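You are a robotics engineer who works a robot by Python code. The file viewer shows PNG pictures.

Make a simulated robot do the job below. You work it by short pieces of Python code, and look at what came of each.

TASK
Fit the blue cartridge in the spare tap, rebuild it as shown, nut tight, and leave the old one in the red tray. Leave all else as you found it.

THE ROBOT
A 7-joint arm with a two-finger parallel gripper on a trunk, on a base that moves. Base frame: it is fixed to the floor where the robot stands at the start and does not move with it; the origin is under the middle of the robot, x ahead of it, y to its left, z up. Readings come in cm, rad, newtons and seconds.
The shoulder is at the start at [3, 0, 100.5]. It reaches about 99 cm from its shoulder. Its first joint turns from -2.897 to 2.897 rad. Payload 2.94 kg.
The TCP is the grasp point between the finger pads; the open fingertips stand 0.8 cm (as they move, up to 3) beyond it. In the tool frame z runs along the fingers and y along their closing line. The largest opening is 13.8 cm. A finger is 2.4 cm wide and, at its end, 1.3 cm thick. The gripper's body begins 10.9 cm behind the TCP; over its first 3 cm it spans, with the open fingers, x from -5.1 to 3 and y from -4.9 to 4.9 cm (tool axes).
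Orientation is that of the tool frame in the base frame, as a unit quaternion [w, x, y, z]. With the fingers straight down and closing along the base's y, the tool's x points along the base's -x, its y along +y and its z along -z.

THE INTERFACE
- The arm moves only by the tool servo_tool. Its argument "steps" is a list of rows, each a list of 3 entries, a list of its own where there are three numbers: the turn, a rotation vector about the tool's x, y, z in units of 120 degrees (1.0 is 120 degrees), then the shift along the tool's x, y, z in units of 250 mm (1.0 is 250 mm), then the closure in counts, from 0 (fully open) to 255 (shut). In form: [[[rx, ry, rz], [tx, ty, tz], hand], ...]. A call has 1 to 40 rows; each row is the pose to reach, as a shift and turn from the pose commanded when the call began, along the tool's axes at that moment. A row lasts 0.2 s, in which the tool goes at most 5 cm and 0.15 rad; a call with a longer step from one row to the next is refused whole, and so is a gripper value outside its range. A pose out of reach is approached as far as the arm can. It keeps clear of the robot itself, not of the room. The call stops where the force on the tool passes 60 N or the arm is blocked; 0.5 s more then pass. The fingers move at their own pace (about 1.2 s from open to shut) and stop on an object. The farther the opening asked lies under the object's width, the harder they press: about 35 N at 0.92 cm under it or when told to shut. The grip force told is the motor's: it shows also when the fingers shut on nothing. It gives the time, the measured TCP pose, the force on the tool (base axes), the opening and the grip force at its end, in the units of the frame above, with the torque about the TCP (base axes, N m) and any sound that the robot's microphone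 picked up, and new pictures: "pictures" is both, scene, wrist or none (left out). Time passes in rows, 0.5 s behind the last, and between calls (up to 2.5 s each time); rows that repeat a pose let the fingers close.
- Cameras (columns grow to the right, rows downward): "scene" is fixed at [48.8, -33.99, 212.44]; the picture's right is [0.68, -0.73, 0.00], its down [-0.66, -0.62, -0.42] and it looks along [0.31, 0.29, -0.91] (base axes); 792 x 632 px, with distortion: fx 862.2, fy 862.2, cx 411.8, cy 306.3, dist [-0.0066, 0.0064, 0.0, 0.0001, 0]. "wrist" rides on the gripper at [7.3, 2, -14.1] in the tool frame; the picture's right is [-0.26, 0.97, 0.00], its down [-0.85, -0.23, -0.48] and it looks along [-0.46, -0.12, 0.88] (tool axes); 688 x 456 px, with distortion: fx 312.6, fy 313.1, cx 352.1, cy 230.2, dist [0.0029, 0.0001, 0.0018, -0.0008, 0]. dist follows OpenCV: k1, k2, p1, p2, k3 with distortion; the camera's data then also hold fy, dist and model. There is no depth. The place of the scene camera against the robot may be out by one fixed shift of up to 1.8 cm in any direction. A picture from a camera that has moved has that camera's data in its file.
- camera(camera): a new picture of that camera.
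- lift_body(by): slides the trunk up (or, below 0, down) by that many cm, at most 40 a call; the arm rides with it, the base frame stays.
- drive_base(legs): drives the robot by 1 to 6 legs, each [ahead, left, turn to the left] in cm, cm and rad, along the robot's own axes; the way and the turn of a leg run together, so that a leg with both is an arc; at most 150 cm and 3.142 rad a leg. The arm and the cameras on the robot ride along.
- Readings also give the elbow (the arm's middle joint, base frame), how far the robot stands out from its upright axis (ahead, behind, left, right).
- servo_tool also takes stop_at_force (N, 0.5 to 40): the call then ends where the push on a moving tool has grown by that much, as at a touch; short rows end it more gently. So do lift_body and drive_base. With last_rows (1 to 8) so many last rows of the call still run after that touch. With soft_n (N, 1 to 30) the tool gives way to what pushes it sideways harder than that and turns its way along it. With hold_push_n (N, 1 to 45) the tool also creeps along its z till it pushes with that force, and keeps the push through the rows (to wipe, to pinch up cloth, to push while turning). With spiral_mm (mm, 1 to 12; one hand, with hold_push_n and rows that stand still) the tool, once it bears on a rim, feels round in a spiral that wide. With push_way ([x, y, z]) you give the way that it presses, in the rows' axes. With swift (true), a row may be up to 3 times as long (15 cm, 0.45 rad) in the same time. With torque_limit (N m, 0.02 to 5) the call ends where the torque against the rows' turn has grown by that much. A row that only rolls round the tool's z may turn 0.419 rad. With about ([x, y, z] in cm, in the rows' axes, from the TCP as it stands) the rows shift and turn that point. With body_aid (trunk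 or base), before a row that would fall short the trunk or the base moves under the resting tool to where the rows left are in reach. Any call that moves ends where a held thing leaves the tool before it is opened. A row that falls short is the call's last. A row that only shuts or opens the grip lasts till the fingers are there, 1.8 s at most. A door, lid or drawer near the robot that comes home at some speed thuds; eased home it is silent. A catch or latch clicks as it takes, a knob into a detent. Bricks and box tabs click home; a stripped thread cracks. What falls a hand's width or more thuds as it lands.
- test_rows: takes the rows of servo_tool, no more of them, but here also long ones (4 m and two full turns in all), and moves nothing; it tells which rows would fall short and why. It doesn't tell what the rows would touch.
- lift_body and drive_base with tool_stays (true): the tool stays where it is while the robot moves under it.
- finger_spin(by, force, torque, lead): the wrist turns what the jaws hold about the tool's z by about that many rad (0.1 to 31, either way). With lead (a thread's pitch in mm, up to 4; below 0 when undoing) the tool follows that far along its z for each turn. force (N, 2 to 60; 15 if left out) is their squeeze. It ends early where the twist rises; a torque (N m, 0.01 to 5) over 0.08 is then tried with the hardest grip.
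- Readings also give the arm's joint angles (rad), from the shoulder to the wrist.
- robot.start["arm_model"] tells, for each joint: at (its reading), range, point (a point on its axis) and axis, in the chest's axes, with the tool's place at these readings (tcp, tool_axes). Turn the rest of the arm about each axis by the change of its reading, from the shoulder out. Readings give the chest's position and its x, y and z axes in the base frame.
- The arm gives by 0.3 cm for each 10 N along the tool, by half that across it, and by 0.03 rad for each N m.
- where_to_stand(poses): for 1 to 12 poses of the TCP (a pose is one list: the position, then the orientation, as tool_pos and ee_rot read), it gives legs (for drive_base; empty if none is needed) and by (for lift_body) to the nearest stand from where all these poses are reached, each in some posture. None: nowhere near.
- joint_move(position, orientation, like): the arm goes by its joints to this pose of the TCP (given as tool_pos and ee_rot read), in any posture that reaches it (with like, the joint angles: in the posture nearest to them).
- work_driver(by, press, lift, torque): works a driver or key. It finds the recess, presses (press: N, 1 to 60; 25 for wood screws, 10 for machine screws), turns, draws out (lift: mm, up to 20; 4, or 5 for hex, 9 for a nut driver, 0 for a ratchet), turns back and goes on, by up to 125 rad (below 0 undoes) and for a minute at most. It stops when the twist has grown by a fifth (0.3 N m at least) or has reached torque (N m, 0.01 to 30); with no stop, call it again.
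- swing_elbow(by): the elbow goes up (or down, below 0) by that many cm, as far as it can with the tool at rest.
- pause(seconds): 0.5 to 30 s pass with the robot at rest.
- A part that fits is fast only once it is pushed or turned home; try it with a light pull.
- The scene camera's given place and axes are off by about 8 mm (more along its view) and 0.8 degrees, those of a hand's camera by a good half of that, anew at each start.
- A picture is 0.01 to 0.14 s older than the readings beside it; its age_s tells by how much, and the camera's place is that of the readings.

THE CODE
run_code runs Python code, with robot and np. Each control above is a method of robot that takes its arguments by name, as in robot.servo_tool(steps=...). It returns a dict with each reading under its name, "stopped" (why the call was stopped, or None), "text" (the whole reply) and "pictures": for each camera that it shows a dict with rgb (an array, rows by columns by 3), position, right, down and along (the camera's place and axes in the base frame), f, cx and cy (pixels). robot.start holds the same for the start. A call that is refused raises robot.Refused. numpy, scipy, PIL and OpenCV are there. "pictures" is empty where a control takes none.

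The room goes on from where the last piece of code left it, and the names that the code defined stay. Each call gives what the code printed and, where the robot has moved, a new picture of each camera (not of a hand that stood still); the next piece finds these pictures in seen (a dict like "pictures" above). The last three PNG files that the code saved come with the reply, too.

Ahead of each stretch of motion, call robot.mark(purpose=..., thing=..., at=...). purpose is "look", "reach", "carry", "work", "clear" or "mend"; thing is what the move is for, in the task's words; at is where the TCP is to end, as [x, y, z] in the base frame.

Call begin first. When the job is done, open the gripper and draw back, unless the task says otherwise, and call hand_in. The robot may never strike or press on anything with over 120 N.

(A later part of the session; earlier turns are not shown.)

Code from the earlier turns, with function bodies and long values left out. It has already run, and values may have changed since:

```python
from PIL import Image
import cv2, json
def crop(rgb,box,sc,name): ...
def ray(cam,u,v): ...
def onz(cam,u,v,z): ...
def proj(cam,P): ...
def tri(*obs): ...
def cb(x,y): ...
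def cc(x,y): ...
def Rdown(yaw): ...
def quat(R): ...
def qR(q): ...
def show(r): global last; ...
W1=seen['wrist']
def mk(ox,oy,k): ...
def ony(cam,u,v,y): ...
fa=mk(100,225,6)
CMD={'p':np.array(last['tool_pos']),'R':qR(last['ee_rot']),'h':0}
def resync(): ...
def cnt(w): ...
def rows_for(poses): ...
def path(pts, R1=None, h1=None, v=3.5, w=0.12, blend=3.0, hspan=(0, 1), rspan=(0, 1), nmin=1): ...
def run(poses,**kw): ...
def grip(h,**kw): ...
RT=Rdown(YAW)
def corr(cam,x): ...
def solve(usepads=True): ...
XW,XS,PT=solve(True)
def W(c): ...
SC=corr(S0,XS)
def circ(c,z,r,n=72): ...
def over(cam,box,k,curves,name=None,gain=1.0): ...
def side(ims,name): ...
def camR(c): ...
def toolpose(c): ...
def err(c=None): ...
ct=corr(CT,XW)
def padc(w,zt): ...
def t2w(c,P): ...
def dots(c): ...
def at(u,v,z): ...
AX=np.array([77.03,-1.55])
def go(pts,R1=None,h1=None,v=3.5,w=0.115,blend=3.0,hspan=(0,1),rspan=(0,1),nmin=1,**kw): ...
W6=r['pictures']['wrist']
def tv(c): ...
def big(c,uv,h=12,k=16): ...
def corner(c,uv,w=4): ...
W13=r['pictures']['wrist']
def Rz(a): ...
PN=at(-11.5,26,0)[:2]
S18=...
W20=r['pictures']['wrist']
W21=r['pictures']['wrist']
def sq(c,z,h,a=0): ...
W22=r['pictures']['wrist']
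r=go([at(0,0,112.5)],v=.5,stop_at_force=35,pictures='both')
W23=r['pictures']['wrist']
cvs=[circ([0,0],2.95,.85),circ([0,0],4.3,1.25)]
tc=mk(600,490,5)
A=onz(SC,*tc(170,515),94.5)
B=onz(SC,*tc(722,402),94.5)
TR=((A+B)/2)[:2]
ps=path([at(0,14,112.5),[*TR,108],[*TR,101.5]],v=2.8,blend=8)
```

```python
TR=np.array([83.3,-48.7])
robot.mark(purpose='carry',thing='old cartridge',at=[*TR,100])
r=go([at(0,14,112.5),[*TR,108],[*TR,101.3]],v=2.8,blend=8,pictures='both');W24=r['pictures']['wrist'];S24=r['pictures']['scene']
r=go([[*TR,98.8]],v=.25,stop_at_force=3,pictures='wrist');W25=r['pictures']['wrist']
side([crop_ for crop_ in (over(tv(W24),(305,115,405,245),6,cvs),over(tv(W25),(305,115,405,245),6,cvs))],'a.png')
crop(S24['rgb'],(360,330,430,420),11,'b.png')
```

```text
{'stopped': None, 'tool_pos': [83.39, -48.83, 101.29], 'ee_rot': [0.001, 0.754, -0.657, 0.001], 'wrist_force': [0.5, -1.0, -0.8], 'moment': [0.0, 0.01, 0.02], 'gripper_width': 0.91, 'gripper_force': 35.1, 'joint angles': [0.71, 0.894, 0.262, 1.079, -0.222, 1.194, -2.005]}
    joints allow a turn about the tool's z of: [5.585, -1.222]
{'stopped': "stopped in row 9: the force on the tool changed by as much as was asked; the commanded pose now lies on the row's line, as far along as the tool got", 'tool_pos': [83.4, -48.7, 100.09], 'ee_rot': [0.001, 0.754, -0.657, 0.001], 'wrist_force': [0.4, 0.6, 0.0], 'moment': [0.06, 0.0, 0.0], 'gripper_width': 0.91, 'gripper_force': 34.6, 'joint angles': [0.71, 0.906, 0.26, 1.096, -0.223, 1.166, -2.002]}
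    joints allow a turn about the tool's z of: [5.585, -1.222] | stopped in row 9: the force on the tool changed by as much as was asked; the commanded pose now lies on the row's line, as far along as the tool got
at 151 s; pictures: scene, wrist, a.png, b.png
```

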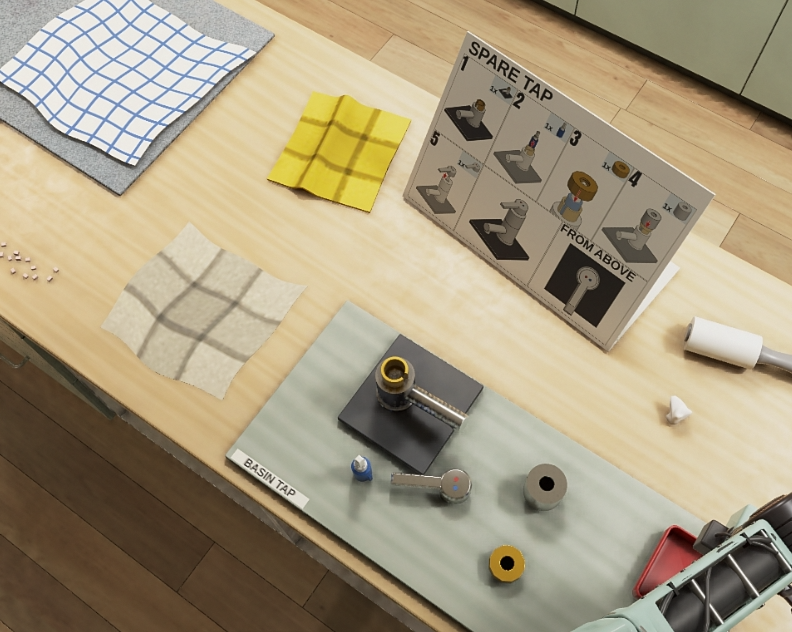

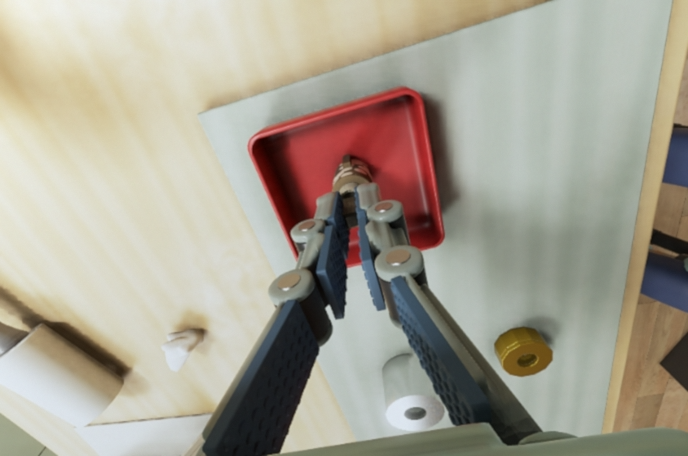

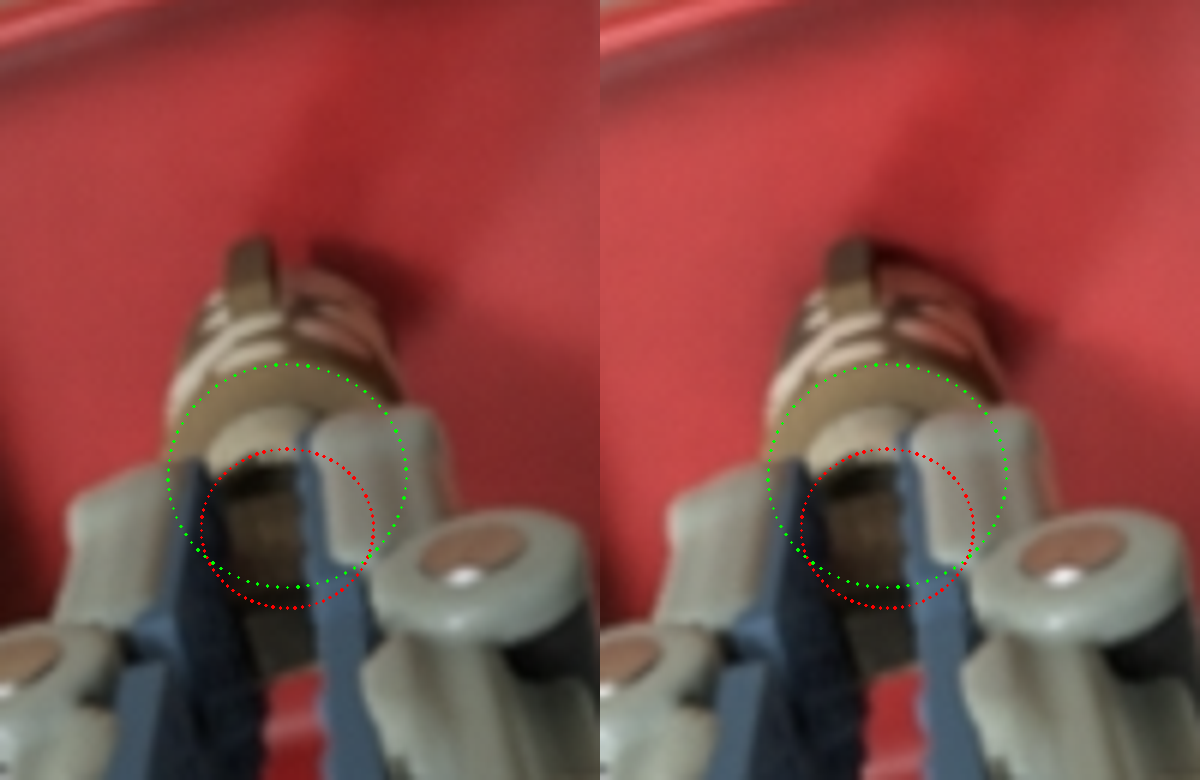

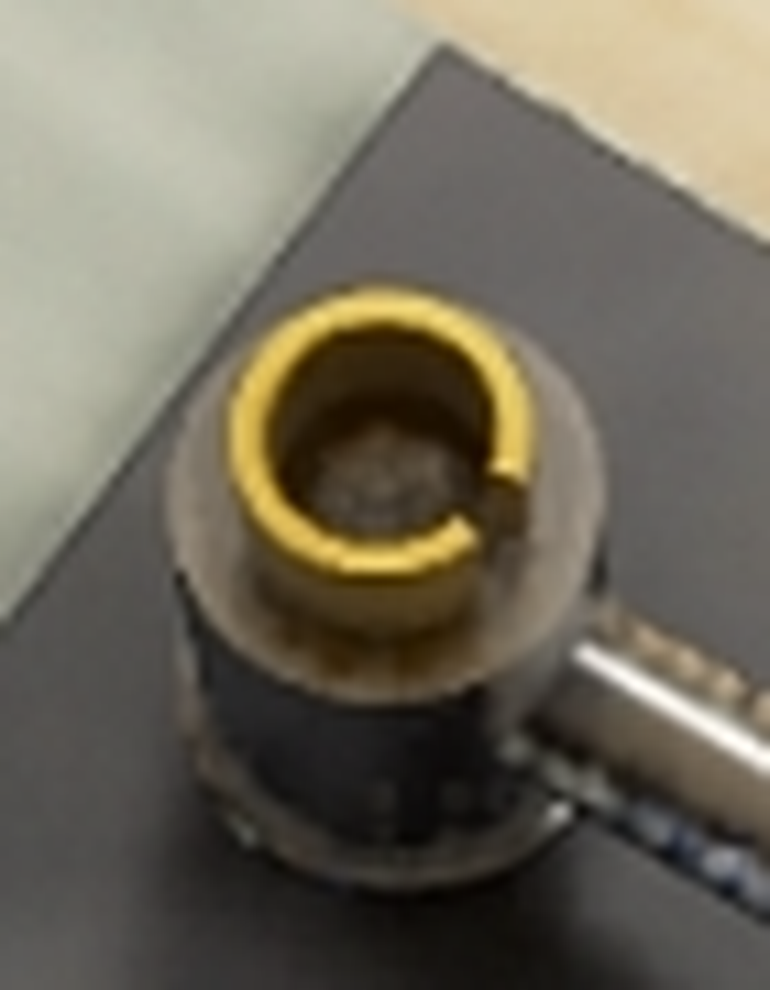

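```python
def bluemodel(c,zb,a):
    # c: xy, zb: tool z of its foot, a: rib heading about tool z
    rib=np.array([[x,y,z] for x,y in [(1.62,-.28),(1.62,.28)] for z in np.linspace(zb-2.2,zb,8)]+[[x,y,zb-2.2] for y in(-.28,.28) for x in np.linspace(1.25,1.62,4)])@Rz(a).T+[c[0],c[1],0]
    return [sq(c,zb-7.35,.45,a),circ(c,zb-5.25,.85,36),circ(c,zb-3.9,1.25,36),circ(c,zb,1.25,36),rib]
ims=[]
for Wc,zt in ((W6,104.85),(W21,108.05),(W13,104.8)):
    P=proj(W(Wc),PT['stem'])[0];print(P)
zb=104.85-91.55
P=onz(ct,538,96,zb-7.35);print(P)
ims=[over(tv(W6),(465,50,560,125),9,bluemodel(P,zb,np.radians(15)),gain=.9),over(tv(W6),(465,50,560,125),9,[],gain=.9)]
side(ims,'a.png')
```

```text
[537.57  92.86]
[515.15  87.69]
[520.9   40.64]
[ 2.48 12.09  5.95]
at 151 s; pictures: a.png
```

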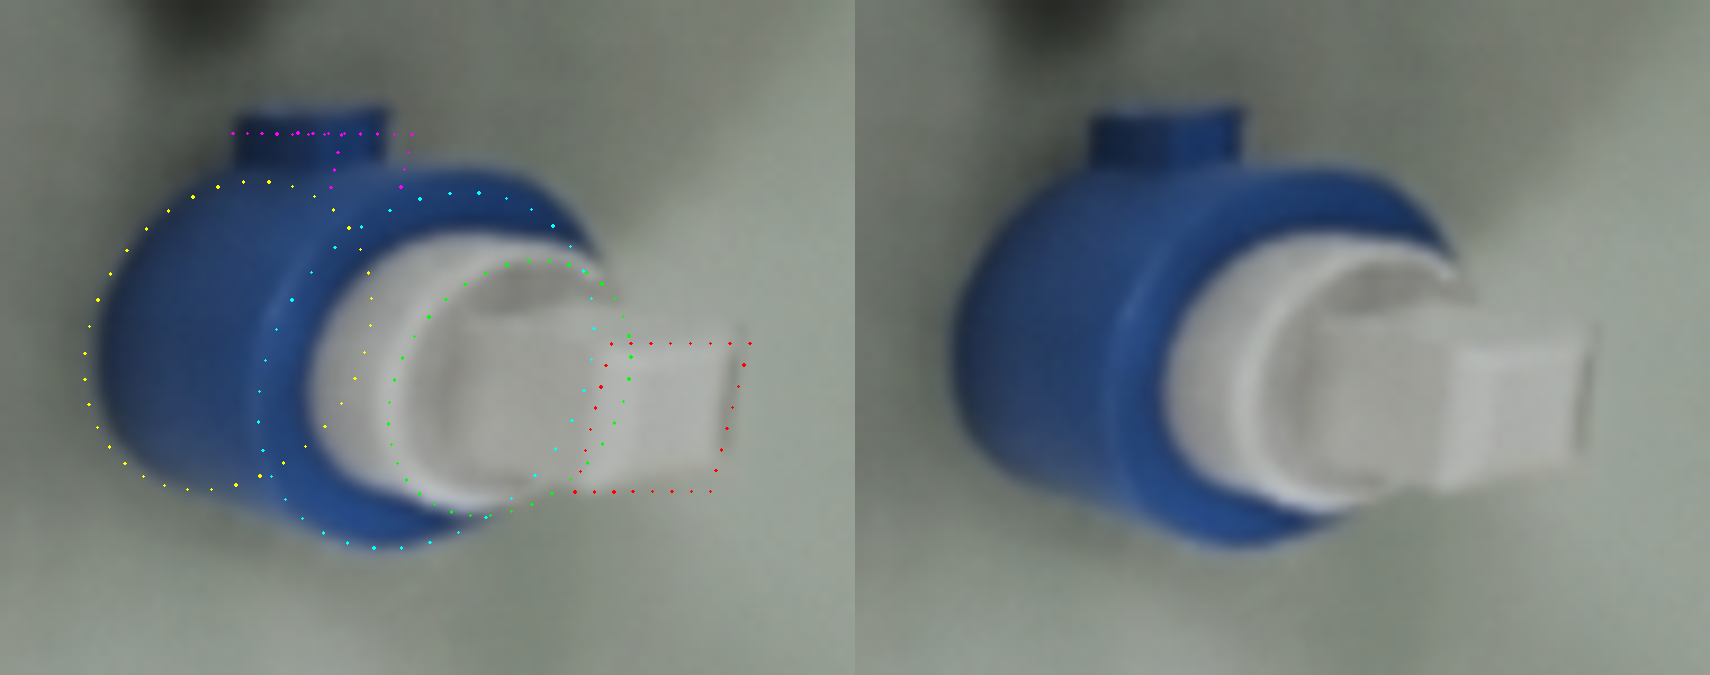

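```python
CMD['R']=RT;CMD['p']=np.array([83.3,-48.7,100.05])
robot.mark(purpose='clear',thing='old cartridge',at=[*TR,104])
r=grip(cnt(3.0),pictures='wrist')
PB=np.array([65.4,-5.8]);RB=RT@Rz(np.radians(12.5))
robot.mark(purpose='reach',thing='blue cartridge',at=[*PB,102])
r=go([[*TR,107.5],[*PB,107.5],[*PB,102]],RB,v=3.5,blend=5,rspan=(.15,.85),pictures='wrist');W26=r['pictures']['wrist']
zb=102.03-91.55
side([over(tv(W26),(315,125,390,225),9,bluemodel([0,0],zb,0),gain=.9),over(tv(W26),(315,125,390,225),9,[],gain=.9)],'a.png')
```

```text
{'stopped': None, 'tool_pos': [83.4, -48.7, 100.09], 'ee_rot': [0.001, 0.754, -0.657, 0.001], 'wrist_force': [-0.5, 0.3, -0.3], 'moment': [0.05, 0.05, -0.03], 'gripper_width': 2.99, 'gripper_force': 0.1, 'joint angles': [0.71, 0.906, 0.26, 1.096, -0.223, 1.166, -2.002]}
    mean force: [0.24, -0.07, 0.26] | joints allow a turn about the tool's z of: [5.585, -1.222]
{'stopped': None, 'tool_pos': [65.39, -5.87, 102.03], 'ee_rot': [0.0, -0.678, 0.735, 0.0], 'wrist_force': [0.3, -0.5, 0.3], 'moment': [-0.02, 0.0, 0.02], 'gripper_width': 2.99, 'gripper_force': 0.1, 'joint angles': [0.089, 0.382, 0.396, 1.972, -0.197, 0.822, -0.913]}
    joints allow a turn about the tool's z of: [5.061, -2.793]
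at 156 s; pictures: scene, wrist, a.png
```

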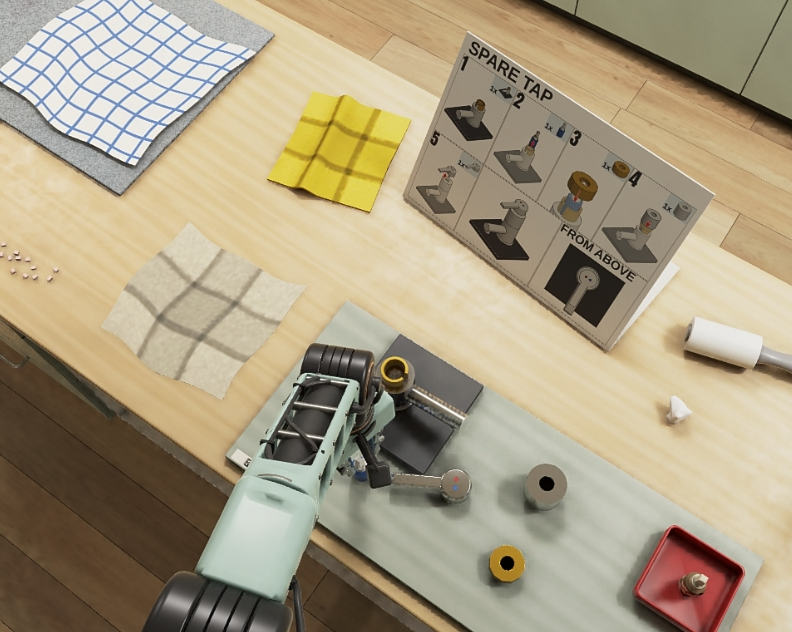

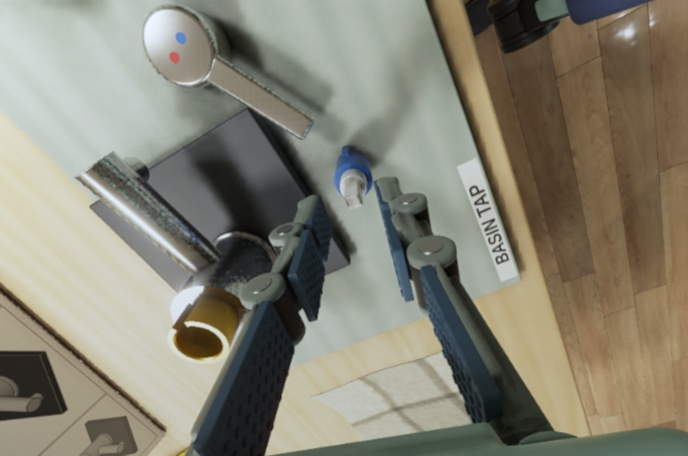

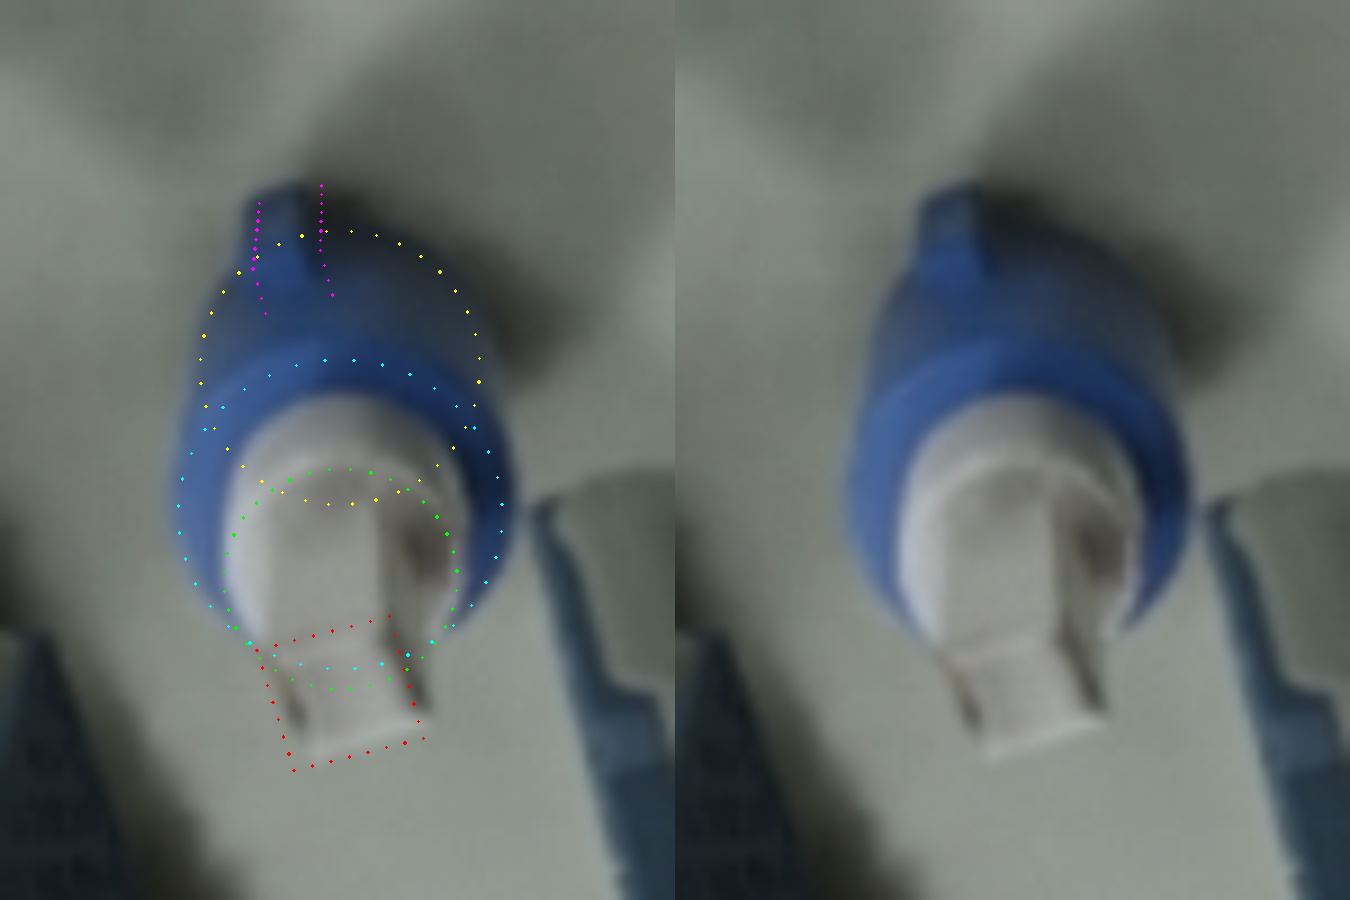

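```python
pb=CMD['p']+RB@np.array([.09,.04,0]);pb[2]=99.75;RB2=RB@Rz(np.radians(-5))
robot.mark(purpose='reach',thing='blue cartridge',at=pb.tolist())
r=go([pb],RB2,cnt(2.2),v=1.0,pictures='wrist');W27=r['pictures']['wrist']
side([over(tv(W27),(305,115,405,245),7,bluemodel([0,0],8.2,0)),over(tv(W21),(305,115,405,245),7,bluemodel([0,0],8.2,0))],'a.png')
```

```text
{'stopped': None, 'tool_pos': [65.28, -5.94, 99.74], 'ee_rot': [-0.001, 0.71, -0.704, -0.001], 'wrist_force': [0.0, -0.1, -0.1], 'moment': [-0.02, 0.03, -0.06], 'gripper_width': 2.2, 'gripper_force': 0.0, 'joint angles': [0.094, 0.422, 0.401, 1.991, -0.23, 0.768, -0.977]}
    joints allow a turn about the tool's z of: [5.061, -2.793]
at 157 s; pictures: scene, wrist, a.png
```

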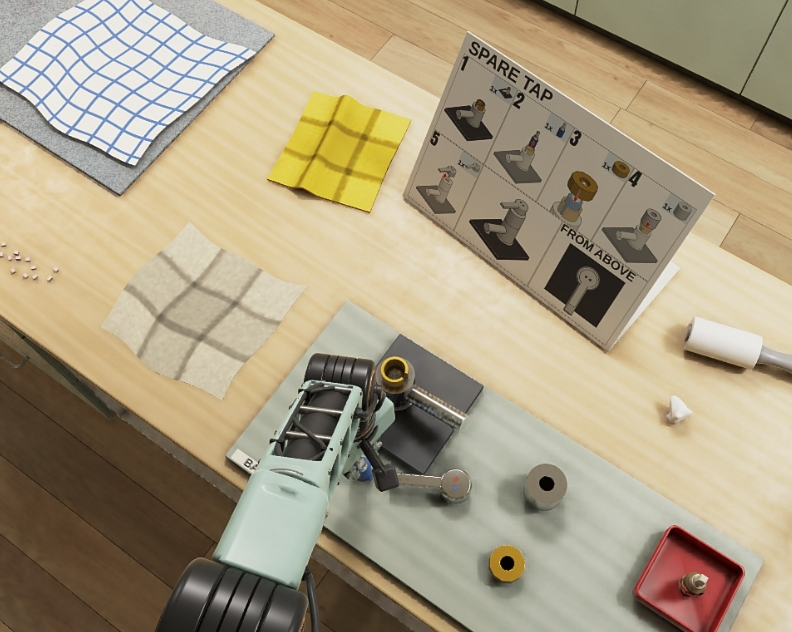

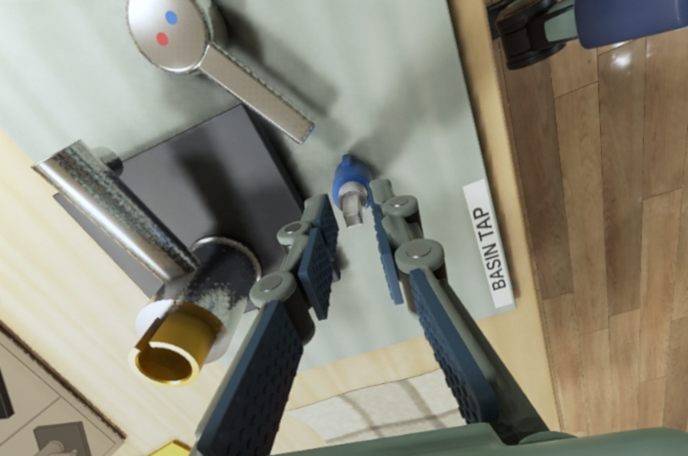

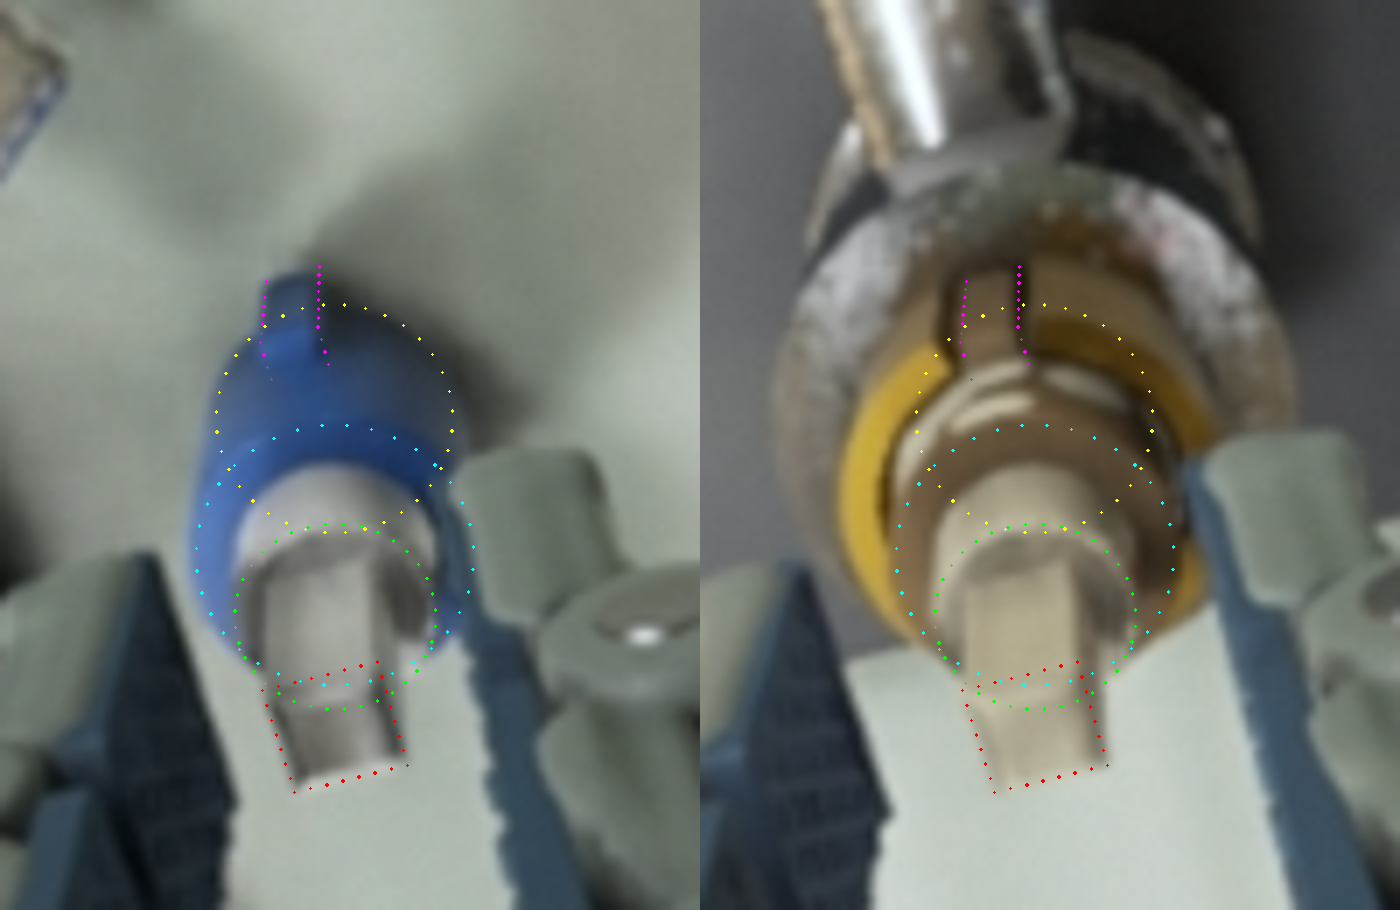

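```python
robot.mark(purpose='carry',thing='blue cartridge',at=[*AX,112.5])
r=grip(255,pictures='wrist')
r=go([[pb[0],pb[1],113],at(0,0,112.5)],RT,v=2.3,blend=4,rspan=(.2,.9),pictures='wrist');W28=r['pictures']['wrist']
cvs=bluemodel([0,0],8.2,0)[2:]+[circ([0,0],10.2,1.85),circ([0,0],12.45,2.72)]
side([over(tv(W28),(310,110,395,215),8,cvs),over(tv(W23),(310,110,395,215),8,cvs)],'a.png')
def shift(a,b,box,mask=None):
    ga=cv2.cvtColor(a['rgb'],cv2.COLOR_RGB2GRAY).astype(np.float32);gb=cv2.cvtColor(b['rgb'],cv2.COLOR_RGB2GRAY).astype(np.float32)
    x0,y0,x1,y1=box;M=np.array([[1,0,x0],[0,1,y0]],np.float32)
    cc_,M=cv2.findTransformECC(gb[y0:y1,x0:x1],ga,M,cv2.MOTION_TRANSLATION,(3,100,1e-5),None,3)
    return np.round(M[:,2]-(x0,y0),2),round(cc_,3)
for box in [(232,45,268,80),(392,0,425,25),(418,150,448,178),(285,185,308,210)]: print(shift(W28,W23,box))
```

```text
{'stopped': None, 'tool_pos': [65.39, -5.85, 99.9], 'ee_rot': [-0.001, 0.71, -0.704, -0.001], 'wrist_force': [0.5, 1.1, -0.7], 'moment': [-0.02, 0.03, -0.03], 'gripper_width': 0.94, 'gripper_force': 35.3, 'joint angles': [0.093, 0.424, 0.401, 1.99, -0.232, 0.77, -0.976]}
    mean force: [0.0, -0.12, -0.01] | joints allow a turn about the tool's z of: [5.061, -2.793]
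{'stopped': None, 'tool_pos': [77.04, -1.56, 112.61], 'ee_rot': [0.0, 0.753, -0.658, -0.003], 'wrist_force': [0.4, 0.0, -0.5], 'moment': [0.0, 0.04, 0.01], 'gripper_width': 0.94, 'gripper_force': 34.6, 'joint angles': [0.045, 0.583, 0.431, 1.332, -0.236, 1.279, -1.154]}
    joints allow a turn about the tool's z of: [4.538, -2.269]
(array([-3.04, -1.91]), 0.999)
(array([-1.85, -2.78]), 0.991)
(array([-1.44, -1.32]), 0.999)
(array([-1.81, -0.86]), 0.999)
at 161 s; pictures: scene, wrist, a.png
```

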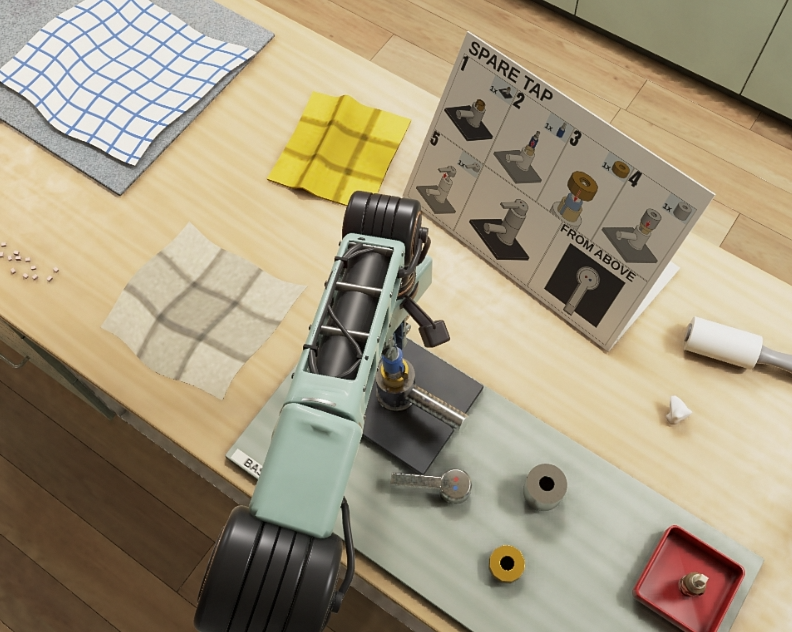

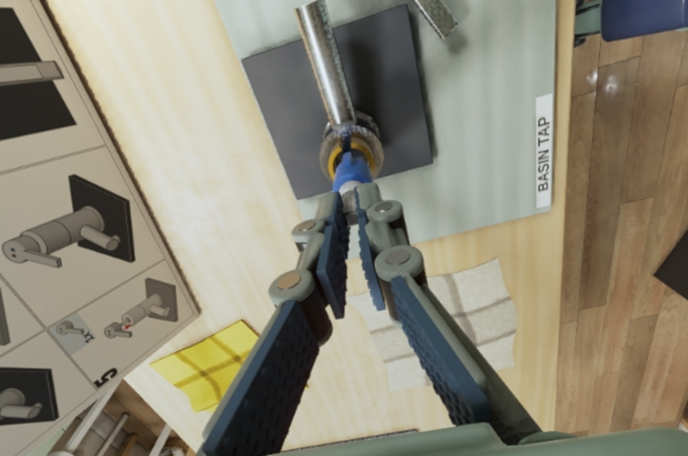

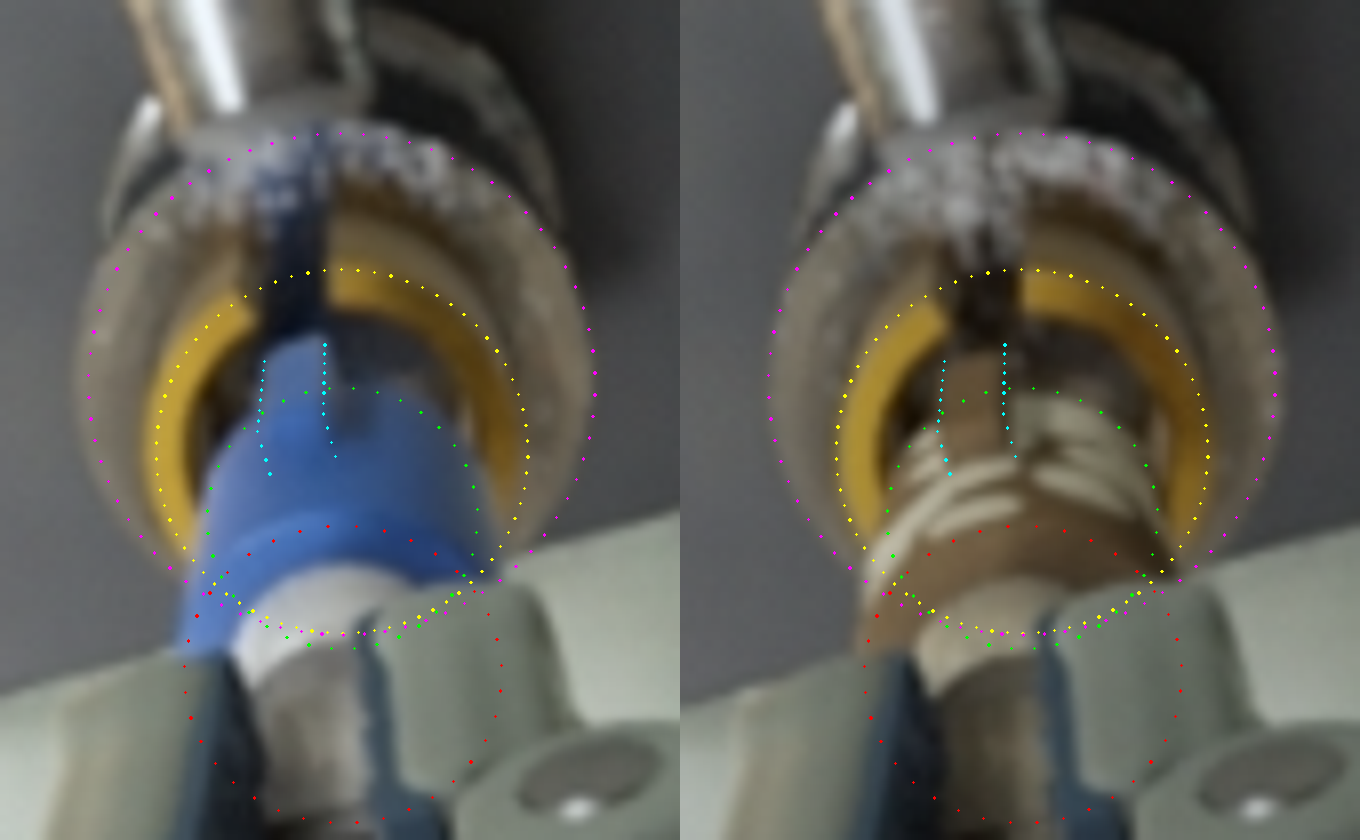

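```python
pk=CMD['p']+RT@np.array([.01,-.06,0])
robot.mark(purpose='carry',thing='blue cartridge',at=[pk[0],pk[1],108])
r=go([[pk[0],pk[1],111.3],[pk[0],pk[1],107.5]],v=.35,blend=.5,stop_at_force=6,pictures='wrist');W29=r['pictures']['wrist']
cvs=bluemodel([0,0],8.2,0)[2:3]+[circ([0,0],5.7,1.85),circ([0,0],7.95,2.72)]
side([over(tv(W29),(310,125,395,225),8,cvs),over(tv(W22),(310,125,395,225),8,cvs)],'a.png')
```

```text
{'stopped': "stopped in row 17: the force on the tool changed by as much as was asked; the commanded pose now lies on the row's line, as far along as the tool got", 'tool_pos': [77.13, -1.54, 108.33], 'ee_rot': [0.0, 0.755, -0.655, -0.001], 'wrist_force': [0.0, 0.4, -0.1], 'moment': [0.01, 0.02, 0.0], 'gripper_width': 0.94, 'gripper_force': 34.5, 'joint angles': [0.042, 0.62, 0.419, 1.396, -0.255, 1.182, -1.147]}
    joints allow a turn about the tool's z of: [4.887, -2.269] | stopped in row 17: the force on the tool changed by as much as was asked; the commanded pose now lies on the row's line, as far along as the tool got
at 165 s; pictures: scene, wrist, a.png
```

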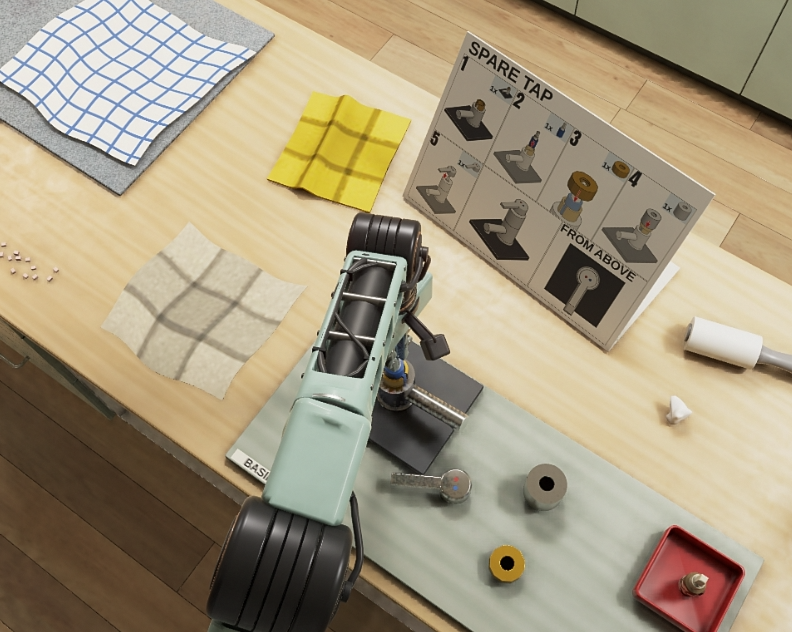

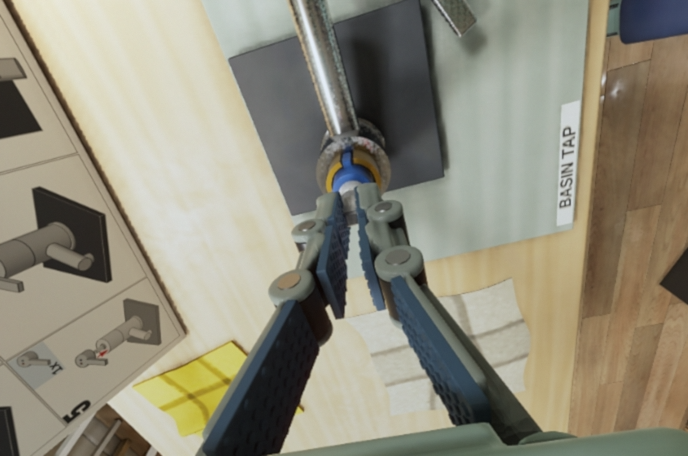

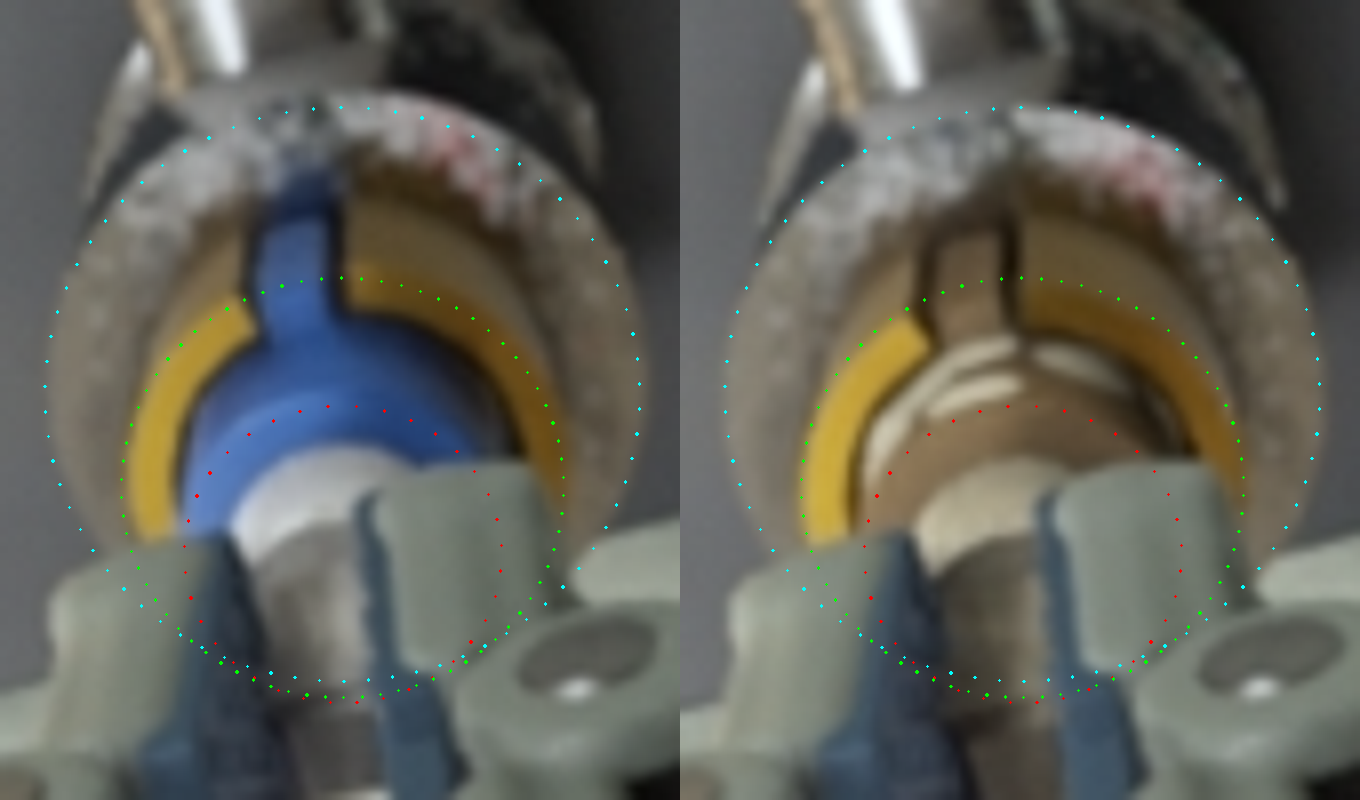

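```python
CMD['p'][:2]=pk[:2];CMD['R']=RT
robot.mark(purpose='work',thing='blue cartridge',at=[pk[0],pk[1],108])
r=go([[pk[0],pk[1],107.4]],v=.15,stop_at_force=16,pictures='wrist');W30=r['pictures']['wrist']
side([over(tv(W30),(310,125,395,225),8,cvs),over(tv(W22),(310,125,395,225),8,cvs)],'a.png')
```

```text
{'stopped': "stopped in row 8: the force on the tool changed by as much as was asked; the commanded pose now lies on the row's line, as far along as the tool got", 'tool_pos': [77.08, -1.52, 108.31], 'ee_rot': [-0.002, 0.756, -0.655, 0.001], 'wrist_force': [-1.3, -0.8, 2.6], 'moment': [-0.06, 0.05, -0.02], 'gripper_width': 0.94, 'gripper_force': 34.7, 'joint angles': [0.04, 0.614, 0.417, 1.405, -0.258, 1.173, -1.143]}
    joints allow a turn about the tool's z of: [4.887, -2.269] | stopped in row 8: the force on the tool changed by as much as was asked; the commanded pose now lies on the row's line, as far along as the tool got
at 167 s; pictures: scene, wrist, a.png
```

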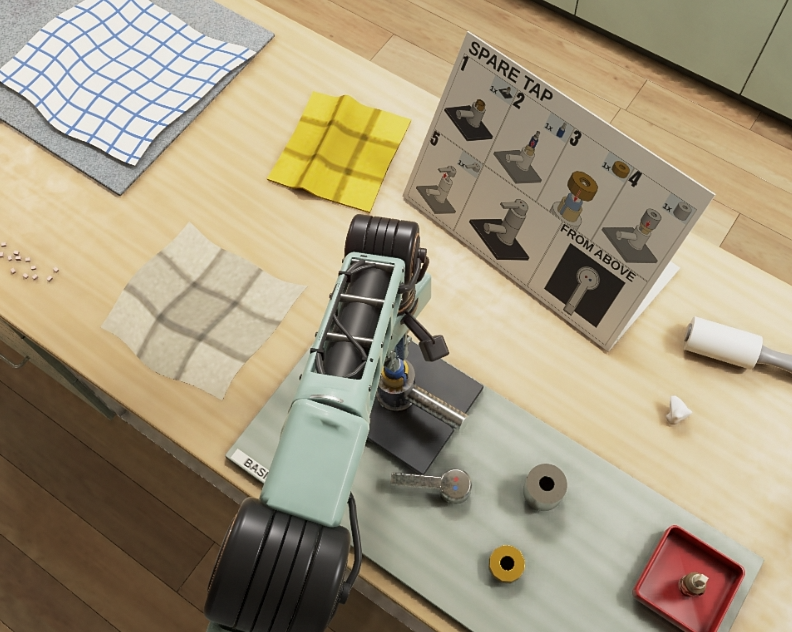

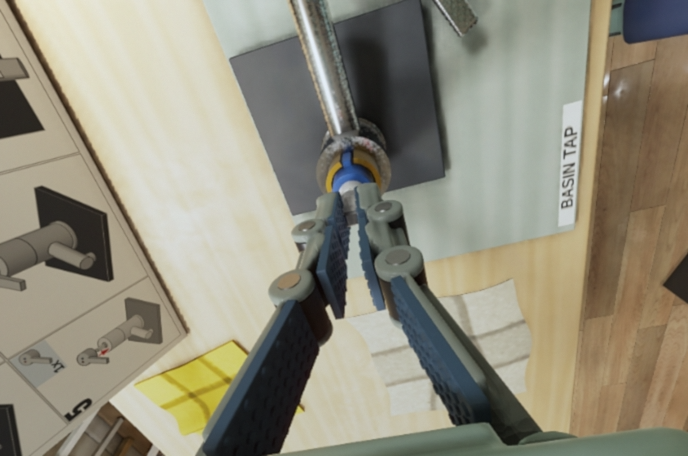

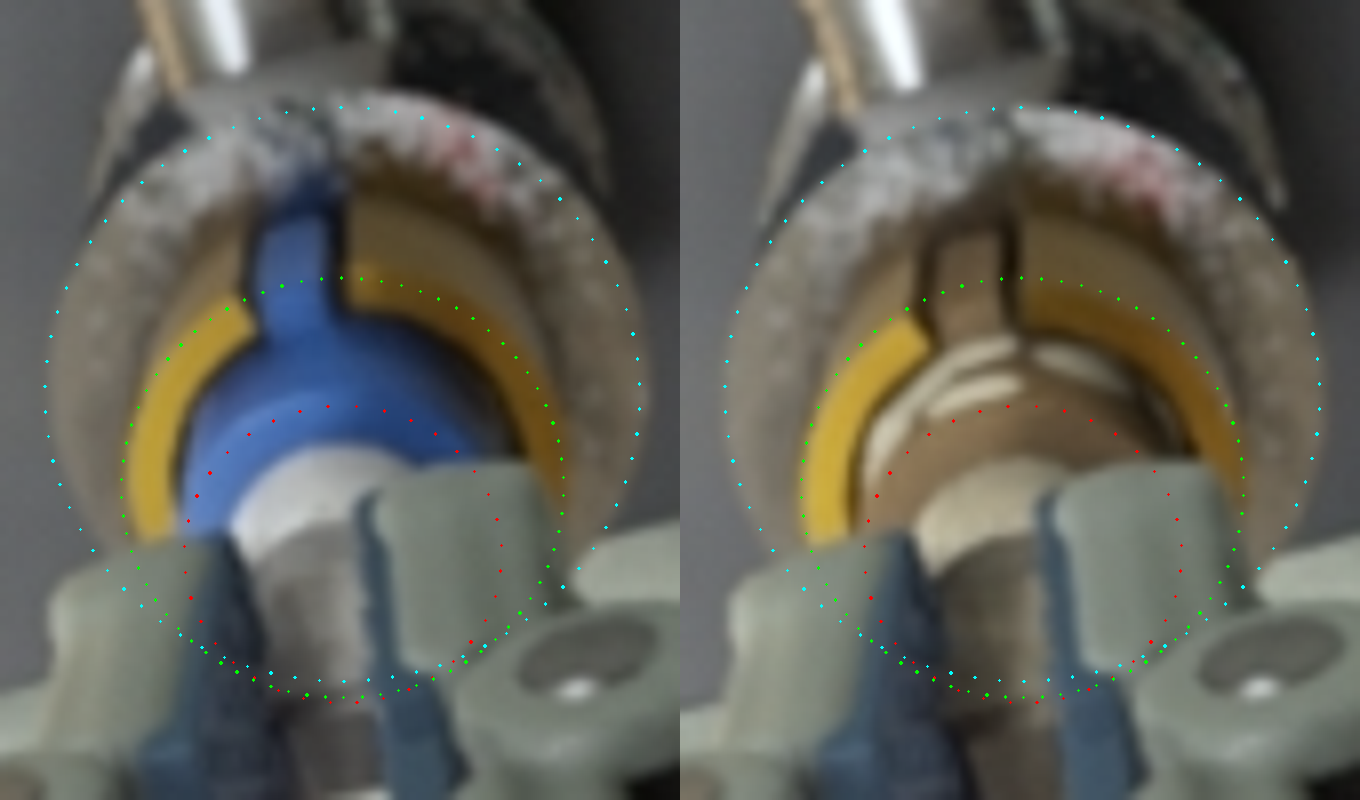

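```python
CMD['p'][:2]=pk[:2];CMD['R']=RT;CMD['p'][2]=108.28
robot.mark(purpose='clear',thing='blue cartridge',at=[pk[0],pk[1],112])
r=grip(cnt(3.0),pictures='wrist');W31=r['pictures']['wrist']
side([over(tv(W31),(305,115,405,245),7,bluemodel([0,0],8.2,0)[:3]),over(tv(W21),(305,115,405,245),7,bluemodel([0,0],8.2,0)[:3])],'a.png')
robot.mark(purpose='reach',thing='nut',at=[*PN,94.45])
r=go([[pk[0],pk[1],112.5],at(-3,7,112.5),[*PN,103],[*PN,94.5]],RT,cnt(6.0),v=3.5,blend=5,hspan=(.1,.6),pictures='both');W32=r['pictures']['wrist'];S32=r['pictures']['scene']
def plain(c,box,k):
    im=Image.fromarray(c['rgb']).crop(box);return im.resize((int(im.width*k),int(im.height*k)),Image.BICUBIC)
side([plain(S32,(370,340,420,400),14),plain(S18,(370,340,420,400),14)],'b.png')
cvn=[circ([0,0],.8,2.39),circ([0,0],2.8,2.39)]
side([over(tv(W32),(290,140,420,280),5.5,cvn),over(tv(W20),(290,140,420,280),5.5,cvn)],'c.png')
```

```text
{'stopped': None, 'tool_pos': [77.14, -1.49, 108.22], 'ee_rot': [-0.001, 0.756, -0.655, 0.001], 'wrist_force': [0.2, 0.7, -0.1], 'moment': [0.01, 0.0, 0.04], 'gripper_width': 2.99, 'gripper_force': 0.0, 'joint angles': [0.04, 0.614, 0.417, 1.407, -0.258, 1.169, -1.143]}
    mean force: [0.17, -0.07, 0.72] | joints allow a turn about the tool's z of: [4.887, -2.269]
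{'stopped': None, 'tool_pos': [69.13, -28.98, 94.36], 'ee_rot': [-0.002, 0.754, -0.656, -0.002], 'wrist_force': [0.0, -0.5, 0.4], 'moment': [-0.01, 0.01, -0.01], 'gripper_width': 6.04, 'gripper_force': 0.0, 'joint angles': [0.531, 0.538, 0.283, 1.988, -0.229, 0.648, -1.649]}
    joints allow a turn about the tool's z of: [5.76, -2.094]
at 171 s; pictures: scene, wrist, a.png, b.png, c.png
```

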